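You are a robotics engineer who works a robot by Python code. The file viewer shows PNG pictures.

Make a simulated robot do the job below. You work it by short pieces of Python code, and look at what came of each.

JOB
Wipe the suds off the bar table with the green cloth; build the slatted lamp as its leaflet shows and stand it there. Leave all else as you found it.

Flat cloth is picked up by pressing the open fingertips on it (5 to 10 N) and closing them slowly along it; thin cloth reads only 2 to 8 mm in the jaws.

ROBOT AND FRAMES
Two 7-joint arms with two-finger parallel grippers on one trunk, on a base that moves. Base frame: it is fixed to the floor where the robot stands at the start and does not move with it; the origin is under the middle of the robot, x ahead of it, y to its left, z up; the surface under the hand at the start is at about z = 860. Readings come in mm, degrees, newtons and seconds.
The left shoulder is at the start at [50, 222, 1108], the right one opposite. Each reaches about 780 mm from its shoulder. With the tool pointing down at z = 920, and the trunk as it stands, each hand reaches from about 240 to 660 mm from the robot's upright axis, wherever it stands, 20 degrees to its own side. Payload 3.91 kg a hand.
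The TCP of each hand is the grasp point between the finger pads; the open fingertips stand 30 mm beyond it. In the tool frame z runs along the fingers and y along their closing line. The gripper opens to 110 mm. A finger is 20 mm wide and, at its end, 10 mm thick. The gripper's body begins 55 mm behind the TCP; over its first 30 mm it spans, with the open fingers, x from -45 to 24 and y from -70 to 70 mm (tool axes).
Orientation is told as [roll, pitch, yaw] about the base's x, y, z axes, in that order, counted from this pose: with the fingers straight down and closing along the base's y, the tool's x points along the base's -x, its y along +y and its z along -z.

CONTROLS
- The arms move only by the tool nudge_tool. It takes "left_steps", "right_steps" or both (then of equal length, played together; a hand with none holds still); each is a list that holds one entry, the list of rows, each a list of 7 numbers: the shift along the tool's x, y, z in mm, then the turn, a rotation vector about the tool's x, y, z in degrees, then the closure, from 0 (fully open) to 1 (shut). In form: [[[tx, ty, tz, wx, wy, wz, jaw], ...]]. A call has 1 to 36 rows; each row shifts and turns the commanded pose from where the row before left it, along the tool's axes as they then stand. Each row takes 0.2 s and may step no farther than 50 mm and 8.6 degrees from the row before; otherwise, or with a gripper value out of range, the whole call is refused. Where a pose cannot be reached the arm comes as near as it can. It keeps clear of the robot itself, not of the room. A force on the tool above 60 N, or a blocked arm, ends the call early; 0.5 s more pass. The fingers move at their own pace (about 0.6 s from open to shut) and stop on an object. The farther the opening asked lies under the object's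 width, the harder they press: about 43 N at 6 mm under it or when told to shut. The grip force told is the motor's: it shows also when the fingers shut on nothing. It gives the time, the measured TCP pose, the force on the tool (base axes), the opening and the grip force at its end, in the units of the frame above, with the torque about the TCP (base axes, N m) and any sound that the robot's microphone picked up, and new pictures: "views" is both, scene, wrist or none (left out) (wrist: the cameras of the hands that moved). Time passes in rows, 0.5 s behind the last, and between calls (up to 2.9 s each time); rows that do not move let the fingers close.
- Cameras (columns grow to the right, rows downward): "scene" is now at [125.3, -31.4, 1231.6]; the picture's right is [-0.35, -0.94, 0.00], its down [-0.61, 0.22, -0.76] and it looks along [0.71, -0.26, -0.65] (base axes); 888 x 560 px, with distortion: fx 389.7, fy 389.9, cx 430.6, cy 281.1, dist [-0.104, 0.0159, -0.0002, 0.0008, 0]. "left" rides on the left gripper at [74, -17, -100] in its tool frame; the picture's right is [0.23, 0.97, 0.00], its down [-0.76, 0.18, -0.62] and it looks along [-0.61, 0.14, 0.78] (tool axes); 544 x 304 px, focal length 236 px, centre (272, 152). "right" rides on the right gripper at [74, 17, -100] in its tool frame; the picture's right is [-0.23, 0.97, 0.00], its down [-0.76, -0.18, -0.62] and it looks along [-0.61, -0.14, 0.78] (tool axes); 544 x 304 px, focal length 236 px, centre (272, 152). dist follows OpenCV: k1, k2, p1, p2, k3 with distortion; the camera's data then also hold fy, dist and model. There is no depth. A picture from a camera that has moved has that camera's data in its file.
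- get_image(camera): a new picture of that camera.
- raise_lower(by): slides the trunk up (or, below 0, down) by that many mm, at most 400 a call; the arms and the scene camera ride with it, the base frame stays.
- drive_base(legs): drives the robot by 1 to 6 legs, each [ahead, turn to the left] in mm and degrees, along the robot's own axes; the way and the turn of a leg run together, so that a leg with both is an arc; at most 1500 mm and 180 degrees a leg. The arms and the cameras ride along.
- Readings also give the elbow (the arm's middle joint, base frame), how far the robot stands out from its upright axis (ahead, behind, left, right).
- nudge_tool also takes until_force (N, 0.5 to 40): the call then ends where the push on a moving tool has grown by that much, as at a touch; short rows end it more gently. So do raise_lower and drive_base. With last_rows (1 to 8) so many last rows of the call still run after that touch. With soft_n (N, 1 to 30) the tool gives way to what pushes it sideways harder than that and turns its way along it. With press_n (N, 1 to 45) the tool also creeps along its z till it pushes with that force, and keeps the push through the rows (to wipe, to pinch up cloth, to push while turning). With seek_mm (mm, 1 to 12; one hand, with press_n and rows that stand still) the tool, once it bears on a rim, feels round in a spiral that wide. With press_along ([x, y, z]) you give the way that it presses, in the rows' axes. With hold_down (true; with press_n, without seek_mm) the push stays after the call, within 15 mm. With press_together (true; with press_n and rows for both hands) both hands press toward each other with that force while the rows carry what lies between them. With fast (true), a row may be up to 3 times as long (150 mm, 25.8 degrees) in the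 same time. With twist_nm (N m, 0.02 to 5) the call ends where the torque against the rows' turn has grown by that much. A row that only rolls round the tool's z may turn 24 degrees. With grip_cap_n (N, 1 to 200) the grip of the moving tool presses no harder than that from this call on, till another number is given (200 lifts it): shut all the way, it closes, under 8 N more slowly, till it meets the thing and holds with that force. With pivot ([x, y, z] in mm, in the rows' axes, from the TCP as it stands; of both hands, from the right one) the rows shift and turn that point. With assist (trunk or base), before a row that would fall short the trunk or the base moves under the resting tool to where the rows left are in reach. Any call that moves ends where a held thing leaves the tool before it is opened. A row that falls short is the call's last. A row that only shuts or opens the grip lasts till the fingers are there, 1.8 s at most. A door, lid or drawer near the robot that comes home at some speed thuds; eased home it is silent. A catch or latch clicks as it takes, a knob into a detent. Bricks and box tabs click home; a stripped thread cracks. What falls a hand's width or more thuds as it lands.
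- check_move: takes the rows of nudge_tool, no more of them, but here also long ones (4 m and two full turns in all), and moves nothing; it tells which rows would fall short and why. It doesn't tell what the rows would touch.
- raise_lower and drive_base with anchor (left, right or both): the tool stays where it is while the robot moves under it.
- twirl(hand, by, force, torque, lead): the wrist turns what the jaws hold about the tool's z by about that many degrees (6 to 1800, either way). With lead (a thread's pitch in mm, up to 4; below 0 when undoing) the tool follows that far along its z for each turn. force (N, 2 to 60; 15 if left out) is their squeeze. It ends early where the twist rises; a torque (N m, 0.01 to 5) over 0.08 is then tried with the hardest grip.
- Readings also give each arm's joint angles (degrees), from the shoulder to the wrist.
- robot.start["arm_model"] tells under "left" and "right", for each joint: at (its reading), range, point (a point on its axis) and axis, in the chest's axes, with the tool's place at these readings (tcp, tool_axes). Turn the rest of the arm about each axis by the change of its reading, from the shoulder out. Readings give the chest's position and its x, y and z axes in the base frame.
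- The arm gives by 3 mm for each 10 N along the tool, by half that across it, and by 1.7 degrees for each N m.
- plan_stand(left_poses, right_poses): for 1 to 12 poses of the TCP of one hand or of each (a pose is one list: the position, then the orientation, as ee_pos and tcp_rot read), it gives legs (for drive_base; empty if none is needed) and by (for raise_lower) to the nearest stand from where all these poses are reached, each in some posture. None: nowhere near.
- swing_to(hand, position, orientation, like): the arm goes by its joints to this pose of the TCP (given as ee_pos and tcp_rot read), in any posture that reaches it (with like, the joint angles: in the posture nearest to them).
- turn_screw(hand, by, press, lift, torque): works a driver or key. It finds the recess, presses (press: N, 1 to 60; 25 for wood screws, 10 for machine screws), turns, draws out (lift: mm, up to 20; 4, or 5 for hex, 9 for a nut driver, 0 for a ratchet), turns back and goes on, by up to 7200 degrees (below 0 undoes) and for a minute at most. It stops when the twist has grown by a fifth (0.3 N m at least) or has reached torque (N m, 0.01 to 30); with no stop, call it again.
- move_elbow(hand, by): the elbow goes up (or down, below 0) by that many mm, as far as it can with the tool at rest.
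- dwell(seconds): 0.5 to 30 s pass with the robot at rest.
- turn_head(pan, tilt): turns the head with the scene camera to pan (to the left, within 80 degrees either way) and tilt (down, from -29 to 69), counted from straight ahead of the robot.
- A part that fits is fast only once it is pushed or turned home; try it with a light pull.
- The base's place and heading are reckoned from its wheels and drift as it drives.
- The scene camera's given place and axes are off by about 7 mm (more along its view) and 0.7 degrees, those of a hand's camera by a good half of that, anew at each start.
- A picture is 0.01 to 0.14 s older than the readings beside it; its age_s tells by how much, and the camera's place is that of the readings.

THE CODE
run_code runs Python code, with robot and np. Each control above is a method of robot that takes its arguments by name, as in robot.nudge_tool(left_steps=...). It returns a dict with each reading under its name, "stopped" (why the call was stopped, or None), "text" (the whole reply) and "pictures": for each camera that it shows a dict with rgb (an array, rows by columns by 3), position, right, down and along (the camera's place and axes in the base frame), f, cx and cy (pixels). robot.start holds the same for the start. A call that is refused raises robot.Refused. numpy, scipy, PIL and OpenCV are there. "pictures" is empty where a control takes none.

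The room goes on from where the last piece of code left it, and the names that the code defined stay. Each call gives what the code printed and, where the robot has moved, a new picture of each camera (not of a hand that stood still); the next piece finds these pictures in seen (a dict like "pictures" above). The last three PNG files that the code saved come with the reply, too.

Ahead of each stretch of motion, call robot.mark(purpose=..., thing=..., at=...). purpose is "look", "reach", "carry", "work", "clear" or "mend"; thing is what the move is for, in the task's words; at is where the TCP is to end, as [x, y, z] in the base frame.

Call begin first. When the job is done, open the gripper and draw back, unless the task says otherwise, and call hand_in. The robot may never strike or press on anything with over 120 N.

Request:
begin()

```text
The code runs in /workdir/runs/start0.
time: 0.0
left_ee_pos: [396.2, 79.2, 1066.0]
left_tcp_rot: [0.0, 0.0, 0.1]
left_contact_force: [0.1, -0.1, 0.2]
left_moment: [0.03, 0.02, 0.0]
left_grip_width: 109.8
left_grip_force: 0.0
left_joint angles: [109.4, 28.8, -85.4, 101.4, -70.3, 99.9, -104.9]
left_elbow: [303.0, 348.9, 1198.0]
right_ee_pos: [351.7, -303.7, 1015.4]
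right_tcp_rot: [0.0, 0.0, 0.0]
right_contact_force: [0.4, 0.2, 0.7]
right_moment: [-0.02, -0.02, 0.0]
right_grip_width: 110.1
right_grip_force: 0.0
right_joint angles: [-19.8, 121.6, 26.0, 119.9, -62.6, 78.2, -140.4]
right_elbow: [121.7, -473.4, 1252.2]
trunk travel left (down, up): [-350.0, 132.0]
robot x, y, heading: [-1.2, 5.0, 0.0]
stands out: [441.0, 293.0, 406.0, 546.0]
chest position: [-0.6, -1.8, 1108.5]
chest axes: [[1.0, 0.0, 0.0], [0.0, 1.0, 0.0], [0.0, 0.0, 1.0]]
head pan, tilt: [-20.2, 40.6]
at 0 s; pictures: scene, right, left
```

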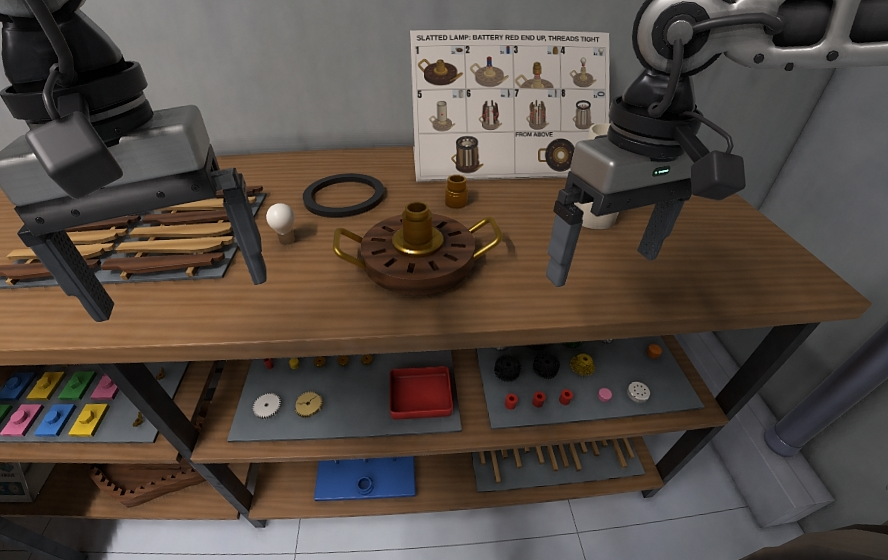

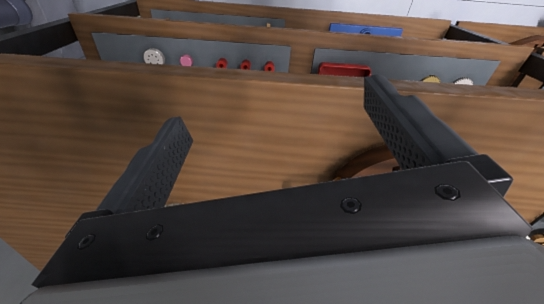

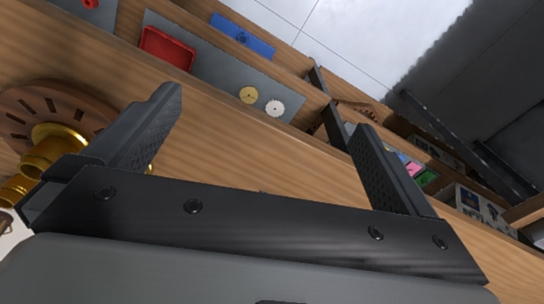

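```python
import numpy as np, cv2, json
from PIL import Image
s=robot.start
print(s.keys())
for k,v in s['pictures'].items():
    print(k,{kk:(vv if kk!='rgb' else vv.shape) for kk,vv in v.items()})
print(s['arm_model'])
im=s['pictures']['scene']['rgb']
Image.fromarray(im[20:190,400:620]).resize((1320,1020),Image.LANCZOS).save('leaf.png')
Image.fromarray(im[150:310,230:530]).resize((1500,800),Image.LANCZOS).save('parts.png')
```

```text
dict_keys(['stopped', 'text', 'time', 'left_ee_pos', 'left_tcp_rot', 'left_contact_force', 'left_moment', 'left_grip_width', 'left_grip_force', 'left_joint angles', 'left_elbow', 'right_ee_pos', 'right_tcp_rot', 'right_contact_force', 'right_moment', 'right_grip_width', 'right_grip_force', 'right_joint angles', 'right_elbow', 'trunk travel left (down, up)', 'robot x, y, heading', 'stands out', 'chest position', 'chest axes', 'head pan, tilt', 'pictures', 'arm_model'])
scene {'position': array([ 125.3,  -31.4, 1231.6]), 'right': array([-0.3454, -0.9384,  0.    ]), 'down': array([-0.6103,  0.2246, -0.7597]), 'along': array([ 0.7129, -0.2624, -0.6503]), 'f': 389.7, 'cx': 430.6, 'cy': 281.1, 'fy': 389.9, 'dist': array([-0.104 ,  0.0159, -0.0002,  0.0008,  0.    ]), 'model': 'radial', 'age_s': 0.026, 'rgb': (560, 888, 3)}
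right {'position': array([ 277.5, -286.7, 1116.7]), 'right': array([ 0.2278,  0.9737, -0.0011]), 'down': array([ 0.7614, -0.1774,  0.6235]), 'along': array([ 0.6069, -0.1428, -0.7819]), 'f': 236.4, 'cx': 272.0, 'cy': 152.0, 'age_s': 0.045, 'rgb': (304, 544, 3)}
left {'position': array([ 322.4,   60.2, 1165.1]), 'right': array([-2.294e-01,  9.733e-01, -8.000e-04]), 'down': array([0.761 , 0.1799, 0.6234]), 'along': array([ 0.6068,  0.1424, -0.7819]), 'f': 236.4, 'cx': 272.0, 'cy': 152.0, 'age_s': 0.021, 'rgb': (304, 544, 3)}
{'left': {'at': [109.38, 28.76, -85.43, 101.39, -70.35, 99.9, -104.88], 'range': [[-66.0, 170.0], [-23.0, 147.0], [-147.0, 147.0], [2.0, 144.0], [-164.0, 164.0], [-115.0, 115.0], [-172.0, 172.0]], 'point': [[50.0, 157.8, 0.0], [50.0, 222.2, 0.0], [123.8, 265.2, 26.0], [304.6, 347.9, 91.2], [346.0, 266.2, 113.7], [395.8, 79.8, 147.5], [395.8, 79.8, 92.5]], 'axis': [[0.0, -1.0, 0.0], [-0.3318, 0.0, 0.9434], [-0.827, -0.4811, -0.2908], [0.3669, -0.0699, -0.9276], [-0.2543, 0.9517, -0.1723], [0.9661, 0.2582, 0.0001], [-0.0002, 0.0003, 1.0]], 'slides': [False, False, False, False, False, False, False], 'tcp': [395.8, 79.8, -42.5], 'tool_axes': [[-1.0, -0.0014, -0.0002], [-0.0014, 1.0, -0.0003], [0.0002, -0.0003, -1.0]]}, 'right': {'at': [-19.82, 121.56, 26.03, 119.86, -62.58, 78.2, -140.44], 'range': [[-66.0, 170.0], [-23.0, 147.0], [-147.0, 147.0], [2.0, 144.0], [-164.0, 164.0], [-115.0, 115.0], [-172.0, 172.0]], 'point': [[50.0, -157.8, 0.0], [50.0, -222.2, 0.0], [65.8, -298.3, 44.0], [122.2, -471.2, 147.5], [204.6, -426.3, 137.7], [352.4, -304.2, 97.7], [352.4, -304.1, 42.7]], 'axis': [[0.0, -1.0, 0.0], [-0.9408, 0.0, 0.339], [0.1774, -0.8521, 0.4924], [-0.1533, 0.4703, 0.8691], [0.7547, 0.6235, -0.2042], [-0.6368, 0.771, 0.0003], [0.0001, 0.0004, -1.0]],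 'slides': [False, False, False, False, False, False, False], 'tcp': [352.4, -304.1, -92.3], 'tool_axes': [[-1.0, 0.0001, -0.0001], [0.0001, 1.0, 0.0004], [0.0001, 0.0004, -1.0]]}}
at 0 s; pictures: leaf.png, parts.png
```

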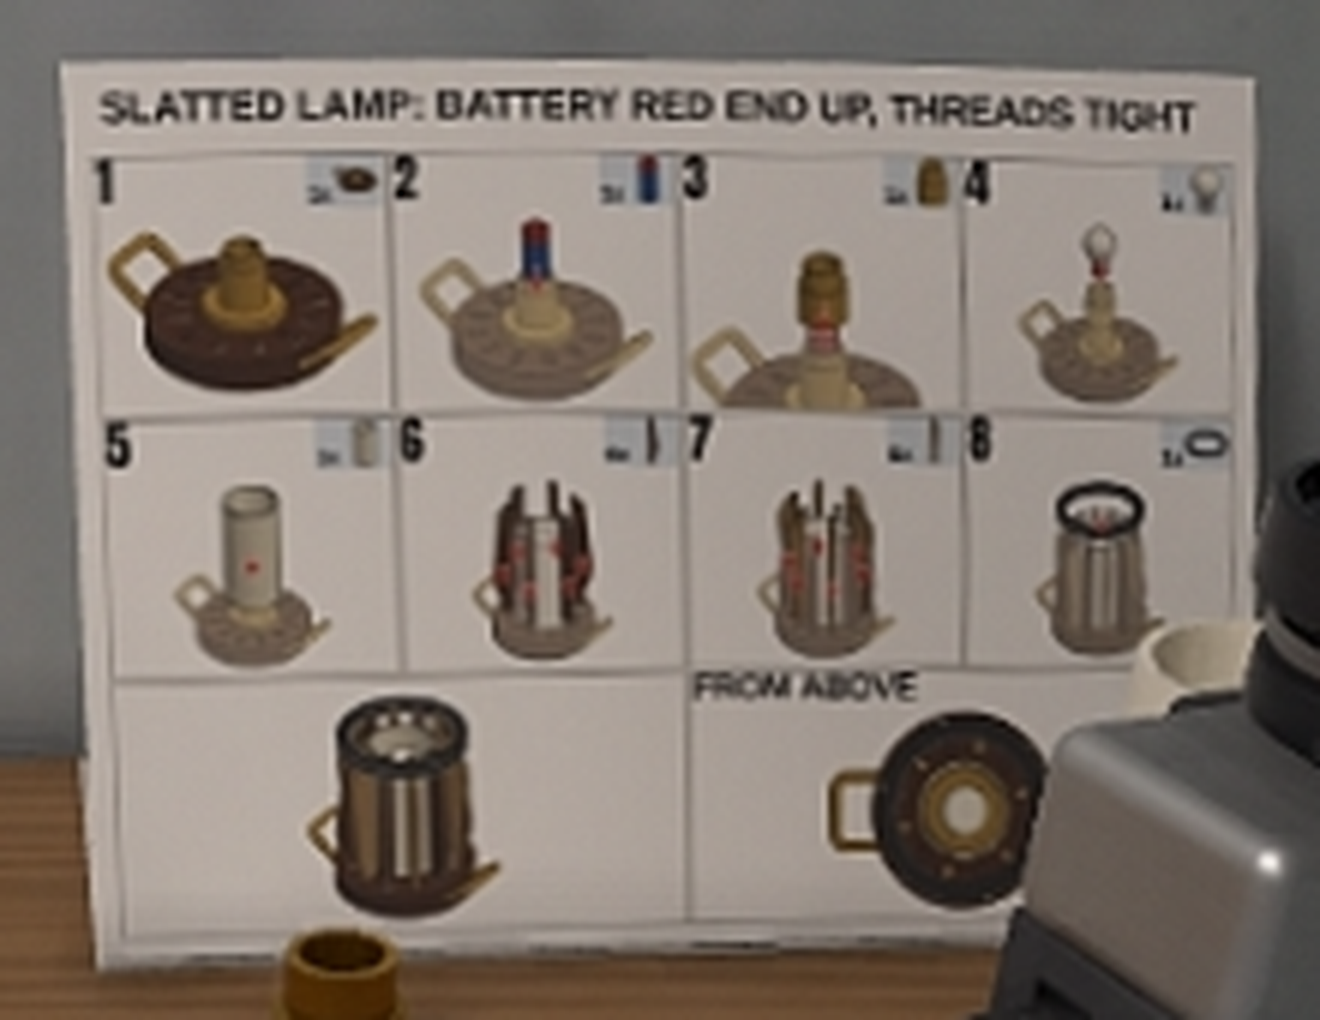

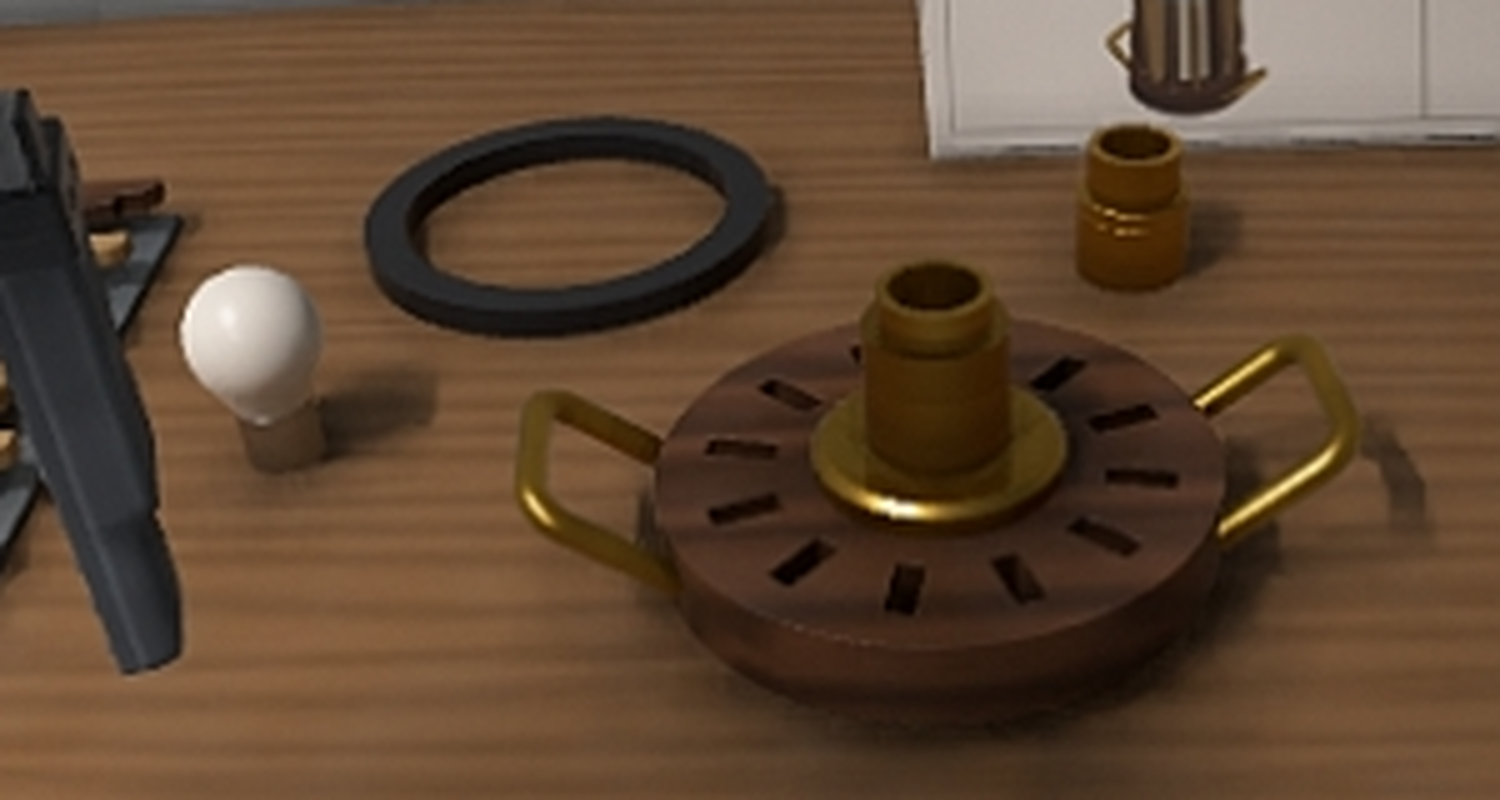

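```python
import pickle, os
PICS={}
def keep(name,p):
    PICS[name]=p
    Image.fromarray(p['rgb']).save(name+'.png')
PICS['s0']=s['pictures']['scene']; PICS['l0']=s['pictures']['left']; PICS['r0']=s['pictures']['right']
robot.mark(purpose='look',thing='bar table and green cloth',at=s['left_ee_pos'])
r=robot.turn_head(pan=25,tilt=35); keep('h1',r['pictures']['scene'])
r=robot.turn_head(pan=80,tilt=20); keep('h2',r['pictures']['scene'])
print(r['text'])
```

```text
time: 3.2
left_ee_pos: [396.2, 79.2, 1066.0]
left_tcp_rot: [0.0, 0.0, 0.1]
left_contact_force: [-0.2, -0.3, 0.6]
left_moment: [0.0, -0.03, -0.03]
left_grip_width: 109.8
left_grip_force: 0.0
left_joint angles: [109.4, 28.8, -85.4, 101.4, -70.3, 99.9, -104.9]
left_elbow: [303.0, 348.9, 1198.0]
right_ee_pos: [351.7, -303.7, 1015.4]
right_tcp_rot: [0.0, 0.0, 0.0]
right_contact_force: [0.0, -0.5, -0.8]
right_moment: [0.01, -0.03, -0.01]
right_grip_width: 110.1
right_grip_force: 0.1
right_joint angles: [-19.8, 121.6, 26.0, 119.9, -62.6, 78.2, -140.4]
right_elbow: [121.7, -473.4, 1252.2]
trunk travel left (down, up): [-350.0, 132.0]
robot x, y, heading: [-1.2, 5.0, 0.0]
stands out: [441.0, 293.0, 406.0, 546.0]
chest position: [-0.6, -1.8, 1108.5]
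chest axes: [[1.0, 0.0, 0.0], [0.0, 1.0, 0.0], [0.0, 0.0, 1.0]]
head pan, tilt: [80.1, 20.1]
at 3 s; pictures: scene, h1.png, h2.png
```

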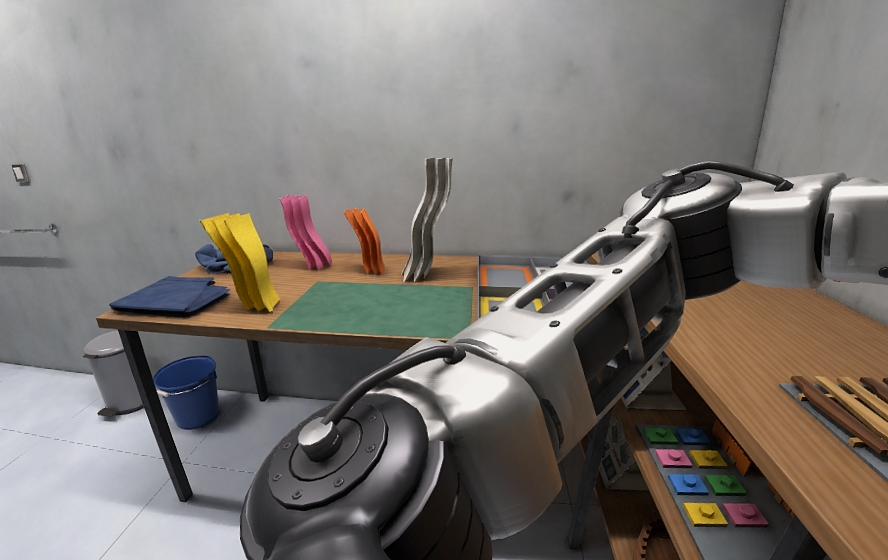

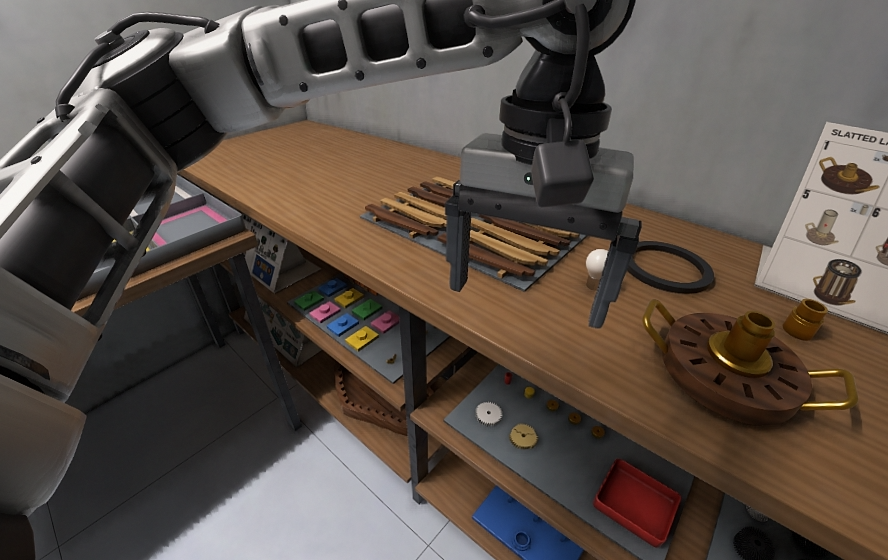

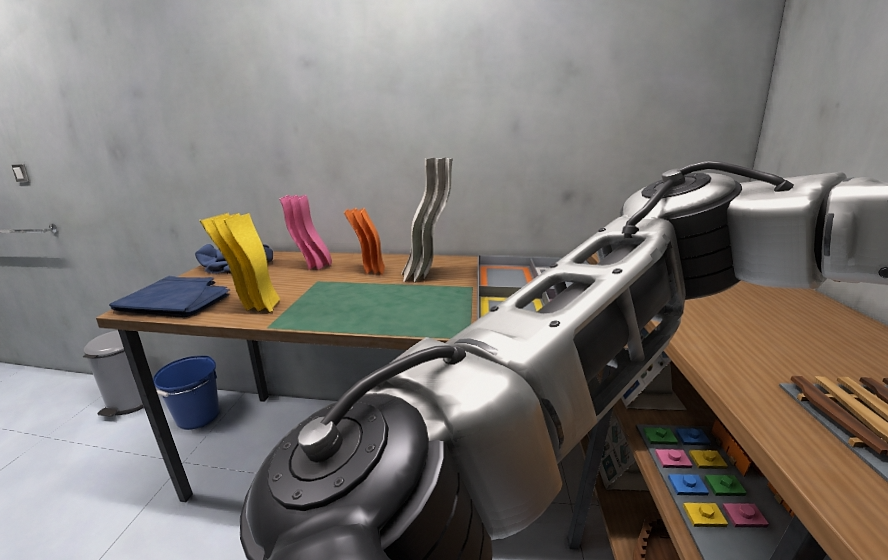

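```python
r=robot.turn_head(pan=-80,tilt=20); keep('h3',r['pictures']['scene'])
```

```text
at 6 s; pictures: scene, h3.png
```

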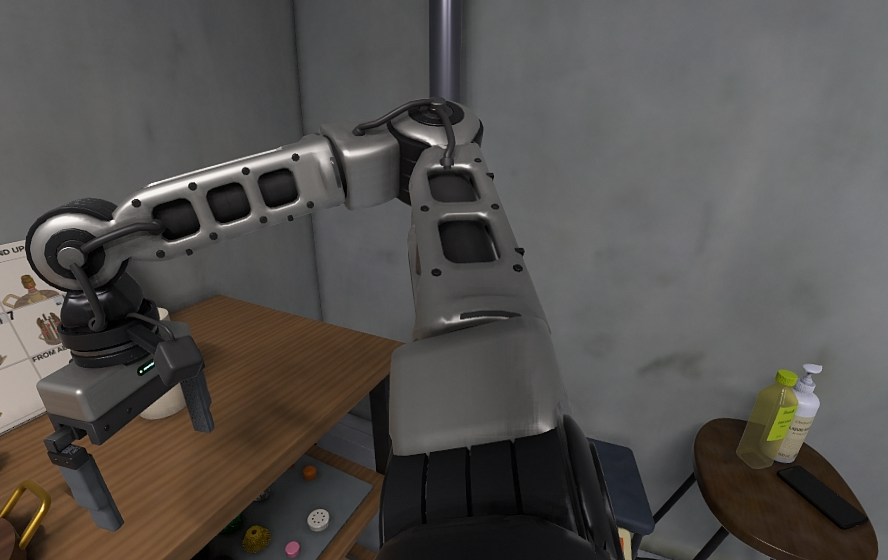

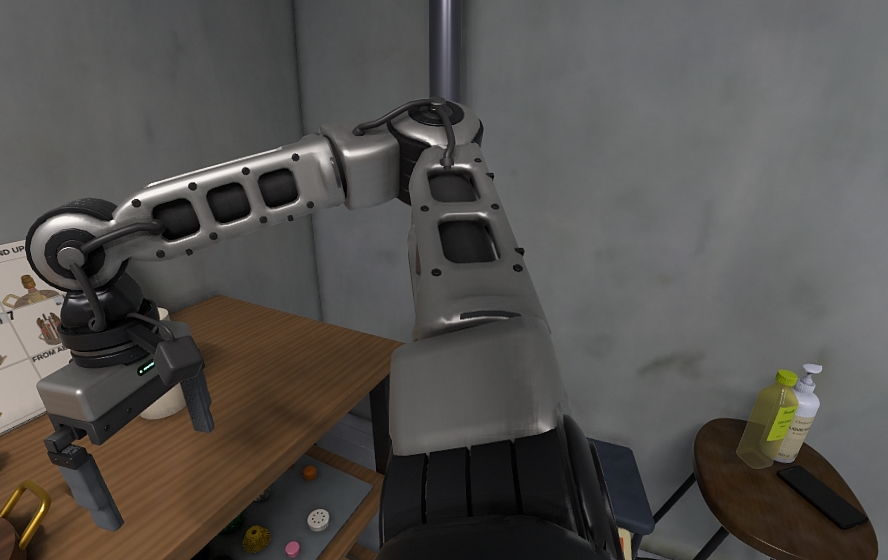

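```python
from scipy.spatial.transform import Rotation as Rot
def ray(p,u,v):
    fx=p['f']; fy=p.get('fy',fx)
    if 'dist' in p and p['dist'] is not None:
        K=np.array([[fx,0,p['cx']],[0,fy,p['cy']],[0,0,1.]])
        q=cv2.undistortPointsIter(np.array([[[u,v]]],float),K,np.array(p['dist'],float),None,None,(cv2.TERM_CRITERIA_COUNT|cv2.TERM_CRITERIA_EPS,100,1e-9))[0,0]
        x,y=q
    else:
        x=(u-p['cx'])/fx; y=(v-p['cy'])/fy
    d=x*np.array(p['right'])+y*np.array(p['down'])+np.array(p['along'])
    return np.array(p['position'],float),d/np.linalg.norm(d)
def onz(p,u,v,z):
    o,d=ray(p,u,v); return o+d*(z-o[2])/d[2]
def proj(p,X):
    X=np.atleast_2d(np.array(X,float))-np.array(p['position'])
    x=X@np.array(p['right']); y=X@np.array(p['down']); z=X@np.array(p['along'])
    x=x/z; y=y/z
    if 'dist' in p and p['dist'] is not None:
        k1,k2,p1,p2,k3=p['dist']; r2=x*x+y*y
        c=1+k1*r2+k2*r2*r2+k3*r2**3
        x,y=x*c+2*p1*x*y+p2*(r2+2*x*x), y*c+p1*(r2+2*y*y)+2*p2*x*y
    return np.stack([p['cx']+p['f']*x,p['cy']+p.get('fy',p['f'])*y],-1)
def tri(obs):
    A=np.zeros((3,3));b=np.zeros(3)
    rs=[ray(*o) for o in obs]
    for o,d in rs:
        M=np.eye(3)-np.outer(d,d);A+=M;b+=M@o
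    X=np.linalg.solve(A,b)
    return X,[float(np.linalg.norm((np.eye(3)-np.outer(d,d))@(X-o))) for o,d in rs]
def crop(p,box,name,k=4,grid=True,gamma=1.0,pts=None):
    im=p['rgb'] if isinstance(p,dict) else p
    x0,y0,x1,y1=box
    c=im[y0:y1,x0:x1]
    if gamma!=1: c=(255*(c/255.)**gamma).astype(np.uint8)
    c=cv2.resize(c,None,fx=k,fy=k,interpolation=cv2.INTER_CUBIC).copy()
    if grid:
        st=10 if k>=6 else (20 if k>=3 else 50)
        for x in range((x0//st+1)*st,x1,st):
            X=int((x-x0+0.5)*k); cv2.line(c,(X,0),(X,8),(255,255,0),1); cv2.putText(c,str(x),(X-12,20),0,0.38,(255,255,0),1)
        for y in range((y0//st+1)*st,y1,st):
            Y=int((y-y0+0.5)*k); cv2.line(c,(0,Y),(8,Y),(255,255,0),1); cv2.putText(c,str(y),(10,Y+4),0,0.38,(255,255,0),1)
    if pts is not None:
        for q in np.atleast_2d(pts):
            cv2.circle(c,(int(round((q[0]-x0+0.5)*k)),int(round((q[1]-y0+0.5)*k))),1,(0,255,0),-1)
    if name: Image.fromarray(c).save(name+'.png')
    return c
np.set_printoptions(precision=1,suppress=True)
p=PICS['s0']
for n,uv in dict(front_l=(0,352),front_r=(868,305),back=(300,150),base=(418,290),bulb=(287,240),ring=(344,196),socket=(456,203),tube=(600,222),leafL=(416,181)).items(): print(n,onz(p,*uv,860))
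p=PICS['h3']
for n,uv in dict(side=(780,480)).items():
    for z in (500,600,700): print(n,onz(p,*uv,z))
print(onz(p,670,548,0))
p=PICS['h2']
for n,uv in dict(leg=(185,500),bucket=(195,420),wall=(0,362),leg2=(575,548)).items(): print(n,onz(p,*uv,0))
```

```text
front_l [595.7 418.2 860. ]
front_r [ 244.9 -797.3  860. ]
back [1121.6  -48.   860. ]
base [ 520.5 -157.7  860. ]
bulb [718.1  11.1 860. ]
ring [ 837.4 -109.2  860. ]
socket [ 732.7 -307.   860. ]
tube [ 581.6 -529.4  860. ]
leafL [ 848.8 -264.7  860. ]
side [-691.8 -888.3  500. ]
side [-594.  -785.4  600. ]
side [-496.3 -682.4  700. ]
[ -600.2 -1052.5     0. ]
leg [-700.5 1258.5    0. ]
bucket [-833.1 1749.8    0. ]
wall [-2412.1  2471.6     0. ]
leg2 [681.9 848.9   0. ]
at 6 s; pictures: none, as the robot has not moved
```

```python
robot.mark(purpose='look',thing='bar table and green cloth',at=[-400,70,1066])
r=robot.turn_head(pan=0,tilt=22); keep('h4',r['pictures']['scene'])
r=robot.drive_base(legs=[[0,165]]); keep('h5',r['pictures']['scene'])
print(r['text'])
```

```text
time: 15.0
left_ee_pos: [-402.2, 29.3, 1065.7]
left_tcp_rot: [0.0, 0.0, 164.6]
left_contact_force: [0.3, -0.2, -0.8]
left_moment: [0.03, -0.02, -0.01]
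left_grip_width: 109.8
left_grip_force: 0.0
left_joint angles: [109.3, 28.8, -85.4, 101.4, -70.4, 99.9, -104.9]
left_elbow: [-387.1, -254.7, 1196.5]
right_ee_pos: [-259.4, 387.3, 1014.9]
right_tcp_rot: [0.0, 0.0, 164.5]
right_contact_force: [-0.1, 0.2, 0.1]
right_moment: [-0.03, 0.03, -0.02]
right_grip_width: 110.1
right_grip_force: 0.2
right_joint angles: [-19.9, 121.6, 26.0, 119.8, -62.6, 78.2, -140.4]
right_elbow: [7.4, 487.1, 1255.1]
trunk travel left (down, up): [-350.0, 132.0]
robot x, y, heading: [0.8, 0.2, 164.5]
stands out: [441.0, 293.0, 406.0, 546.0]
chest position: [-0.6, -1.8, 1108.5]
chest axes: [[-0.9636, 0.2673, 0.0], [-0.2673, -0.9636, 0.0], [0.0, 0.0, 1.0]]
head pan, tilt: [0.1, 22.0]
at 15 s; pictures: scene, right, left, h4.png, h5.png
```

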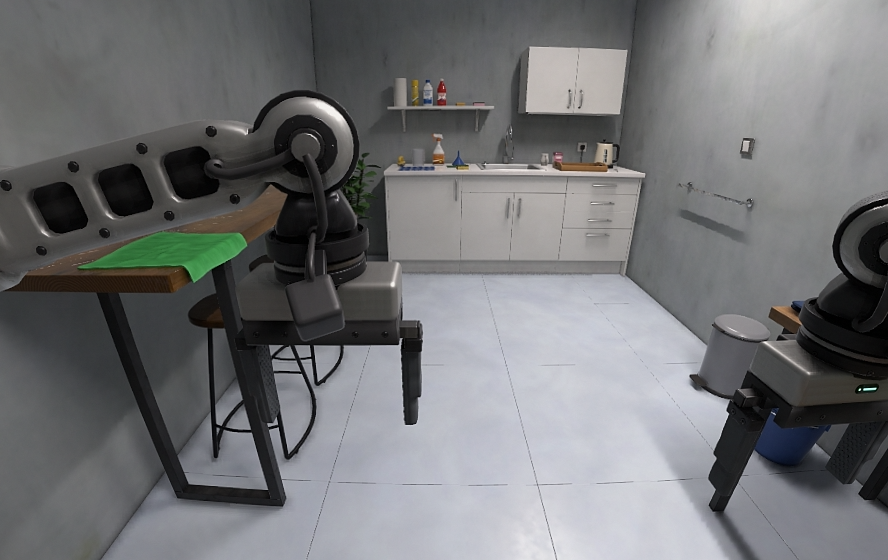

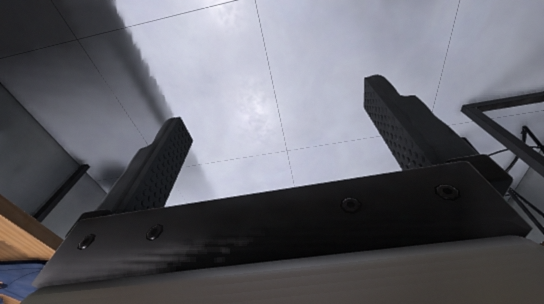

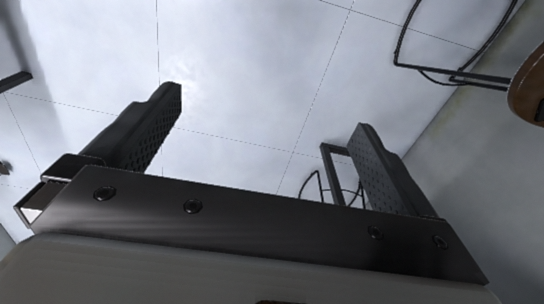

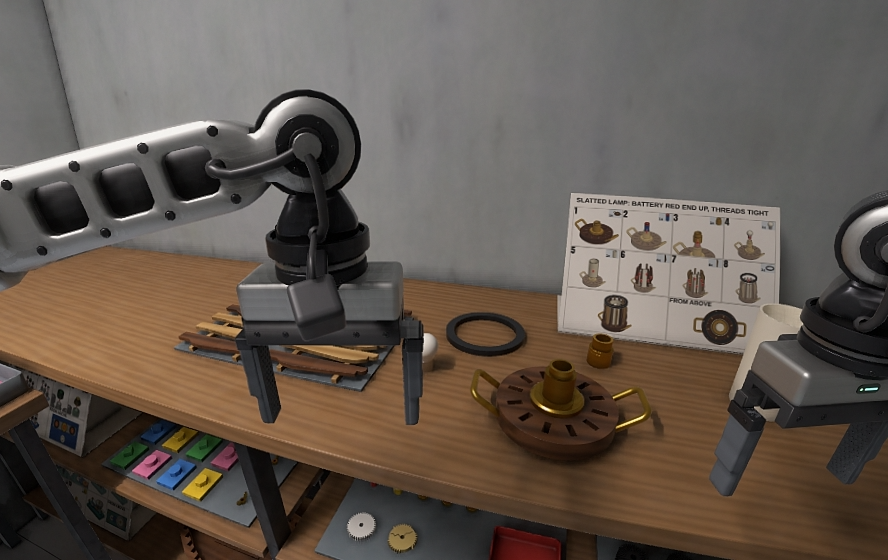

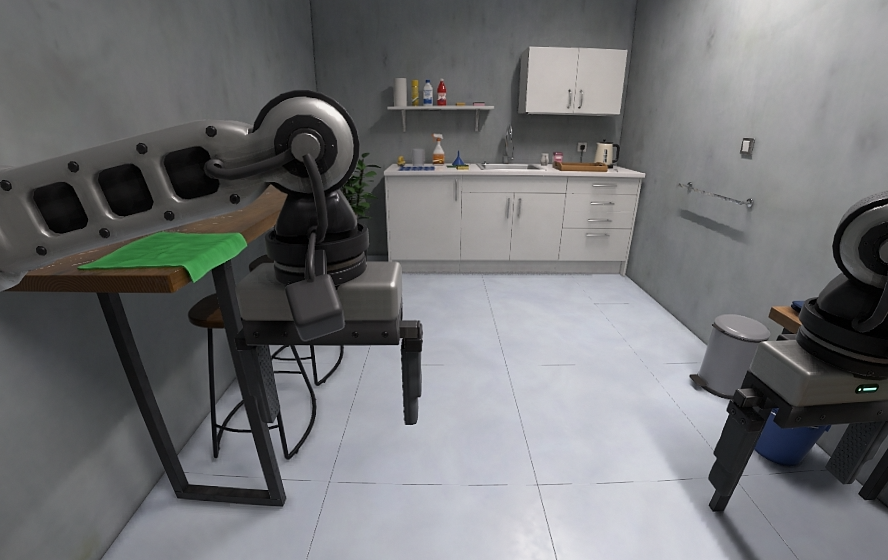

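```python
p=PICS['h5']
crop(p,(0,150,380,330),'c1',4)
crop(p,(130,280,400,520),'c2',4)
print(p['position'],p['along'])
for n,uv in dict(leg1=(180,497),leg2=(283,504),wall1=(105,555),wall2=(165,475),stool1=(216,458),stool1b=(288,458),stool2=(318,385),cab=(388,275),cab2=(626,275),bin=(700,390)).items(): print(n,onz(p,*uv,0))
for z in (950,1000,1050,1100):
    print(z,onz(p,170,277,z),onz(p,282,190,z),onz(p,20,278,z), onz(p,222,262,z))
```

```text
[-135.3   37.3 1262.9] [-0.9  0.2 -0.4]
leg1 [-1305.   -622.4     0. ]
leg2 [-1194.9  -231.6     0. ]
wall1 [-1103.5  -815.5     0. ]
wall2 [-1429.5  -713.9     0. ]
stool1 [-1484.3  -523.2     0. ]
stool1b [-1419.8  -222.7     0. ]
stool2 [-1900.1   -91.9     0. ]
cab [-3395.4   537.2     0. ]
cab2 [-2816.3  2650.8     0. ]
bin [-1287.1  1834.      0. ]
950 [-1067.5  -332.7   950. ] [-2353.1  -179.1   950. ] [-1173.3  -736.7   950. ] [-1147.3  -231.8   950. ]
1000 [-918.5 -273.6 1000. ] [-1998.7  -144.6  1000. ] [-1007.4  -613.   1000. ] [-985.6 -188.8 1000. ]
1050 [-769.6 -214.5 1050. ] [-1644.3  -110.   1050. ] [-841.6 -489.3 1050. ] [-823.9 -145.8 1050. ]
1100 [-620.6 -155.3 1100. ] [-1289.9   -75.4  1100. ] [-675.7 -365.6 1100. ] [-662.2 -102.8 1100. ]
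at 15 s; pictures: c1.png, c2.png
```

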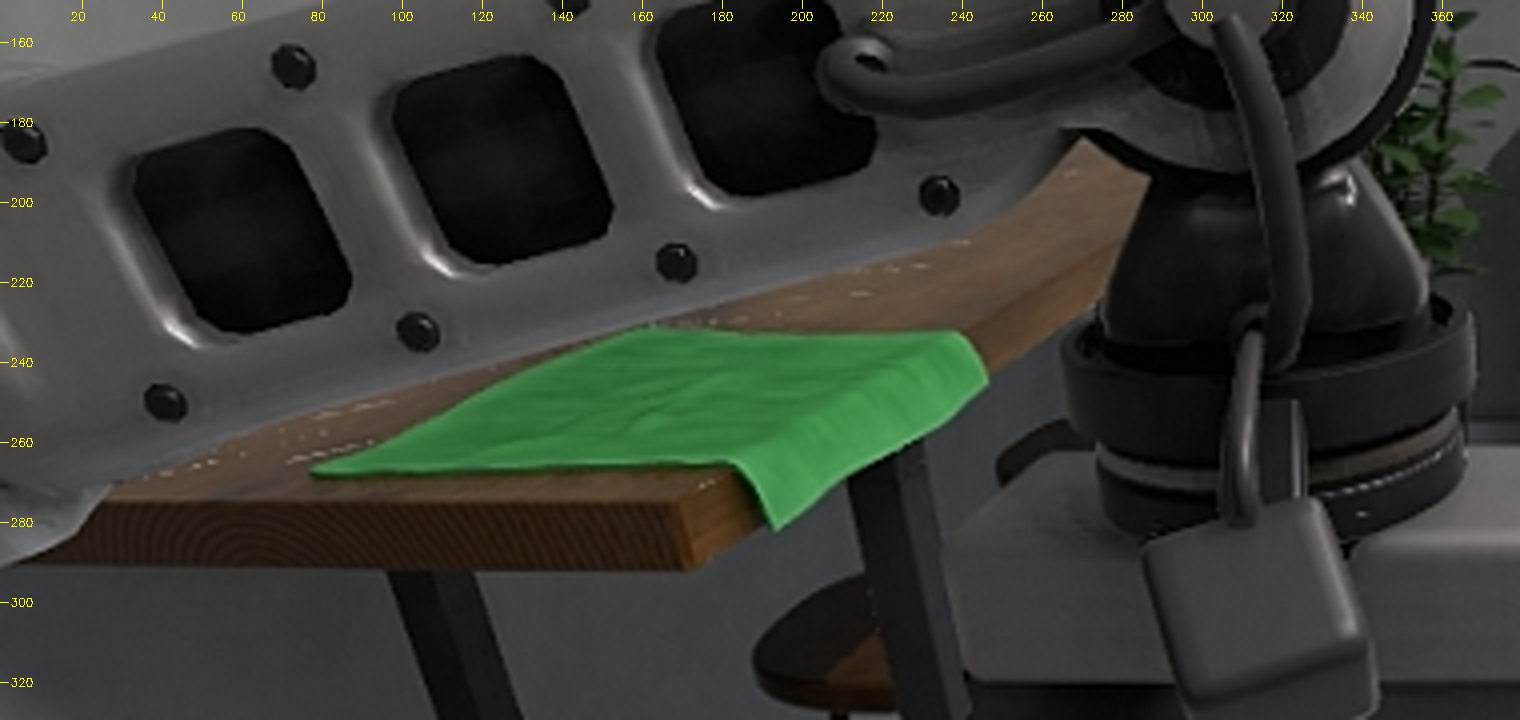

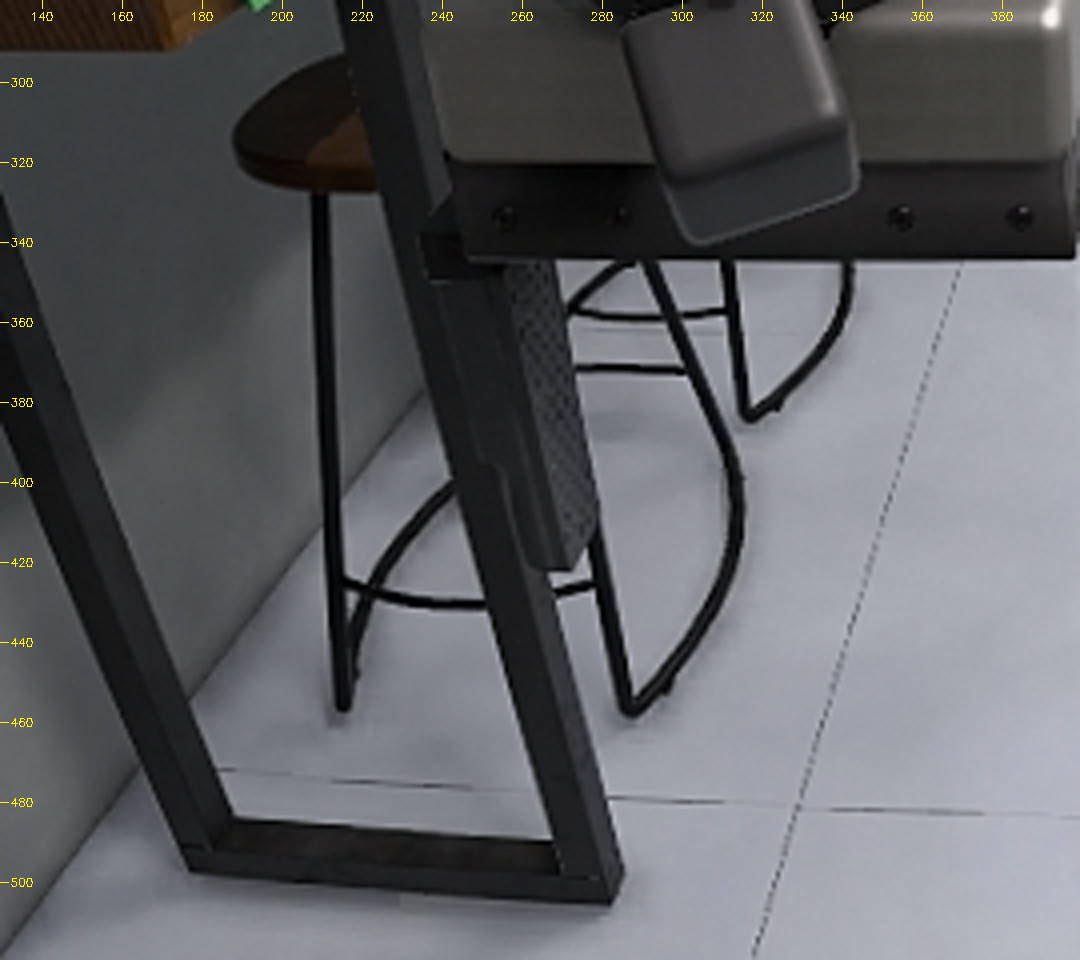

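```python
robot.mark(purpose='reach',thing='green cloth',at=[-1300,-200,1196])
r=robot.raise_lower(by=128); print(r['stopped'],r['left_ee_pos'],r['right_ee_pos'])
r=robot.drive_base(legs=[[1200,0],[80,90]]); keep('b1',r['pictures']['scene'])
print(r['text'])
```

```text
None [-402.8, 29.2, 1191.1] [-257.4, 386.5, 1142.5]
time: 27.3
left_ee_pos: [-1256.0, -113.0, 1193.0]
left_tcp_rot: [0.0, 0.0, -105.6]
left_contact_force: [-1.1, -0.4, 0.2]
left_moment: [0.0, -0.02, -0.01]
left_grip_width: 109.8
left_grip_force: 0.1
left_joint angles: [109.3, 28.7, -85.4, 101.4, -70.4, 99.9, -104.9]
left_elbow: [-972.2, -97.9, 1327.5]
right_ee_pos: [-1613.0, 32.6, 1143.7]
right_tcp_rot: [0.0, 0.0, -105.7]
right_contact_force: [0.0, 0.3, 0.1]
right_moment: [-0.01, 0.01, 0.0]
right_grip_width: 110.1
right_grip_force: 0.1
right_joint angles: [-20.0, 121.6, 26.1, 119.8, -62.6, 78.1, -140.4]
right_elbow: [-1715.0, 300.5, 1383.6]
trunk travel left (down, up): [-478.0, 4.0]
robot x, y, heading: [-1224.1, 293.6, -105.8]
stands out: [441.0, 293.0, 406.0, 546.0]
chest position: [-1225.9, 289.2, 1236.5]
chest axes: [[-0.2697, -0.9629, -0.0001], [0.9629, -0.2697, -0.0002], [0.0001, -0.0001, 1.0]]
head pan, tilt: [0.1, 22.0]
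at 27 s; pictures: scene, right, left, b1.png
```

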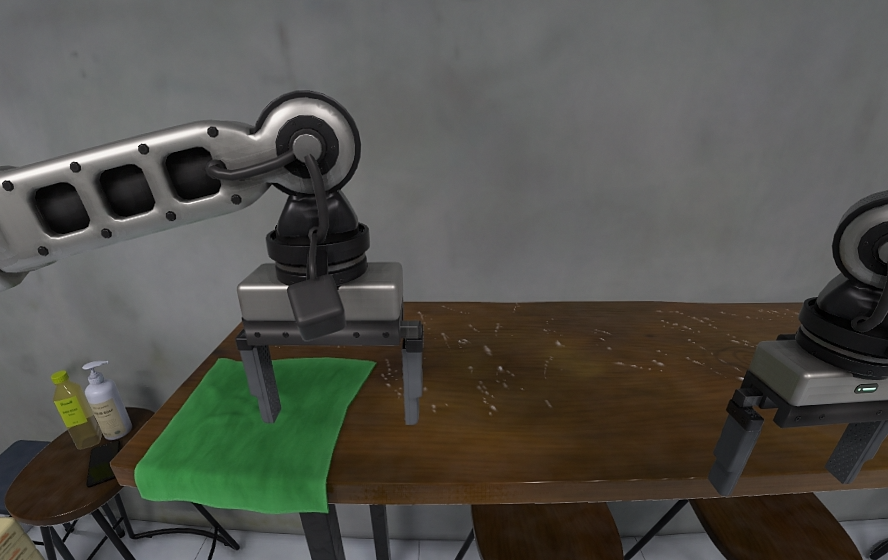

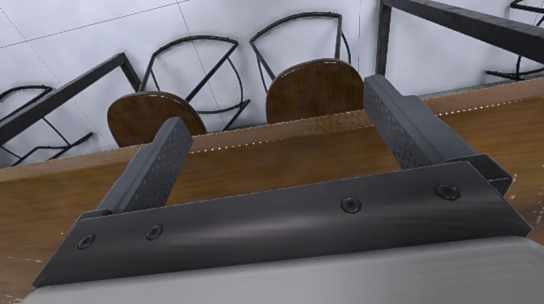

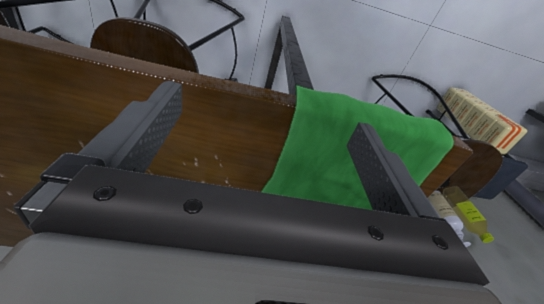

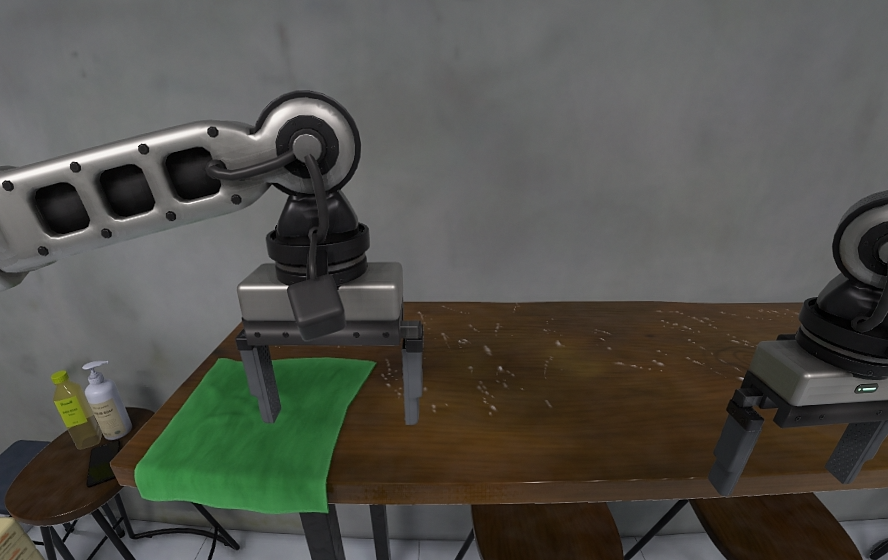

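```python
PICS['bl1']=seen['left'];PICS['br1']=seen['right']
p=PICS['b1']
crop(p,(360,290,620,430),'c1',6,gamma=0.7)
crop(p,(600,290,860,430),'c2',6,gamma=0.7)
crop(seen['left'],(0,0,544,304),'c3',3,gamma=0.7)
print(tri([(PICS['b1'],376,362),(PICS['h5'],161,231)]))
print(tri([(PICS['b1'],216,359),(PICS['h5'],77,267)]))
print(tri([(PICS['b1'],110,464),(PICS['h5'],168,275)]))
```

```text
(array([-1326.5,  -429.5,  1003. ]), [0.370172545717798, 0.37017254571779706])
(array([-1041.9,  -512.3,  1002. ]), [0.049249636364250504, 0.04924963636449794])
(array([-947.3, -287.3,  994.3]), [0.916347662446313, 0.9163476624462457])
at 27 s; pictures: c1.png, c2.png, c3.png
```

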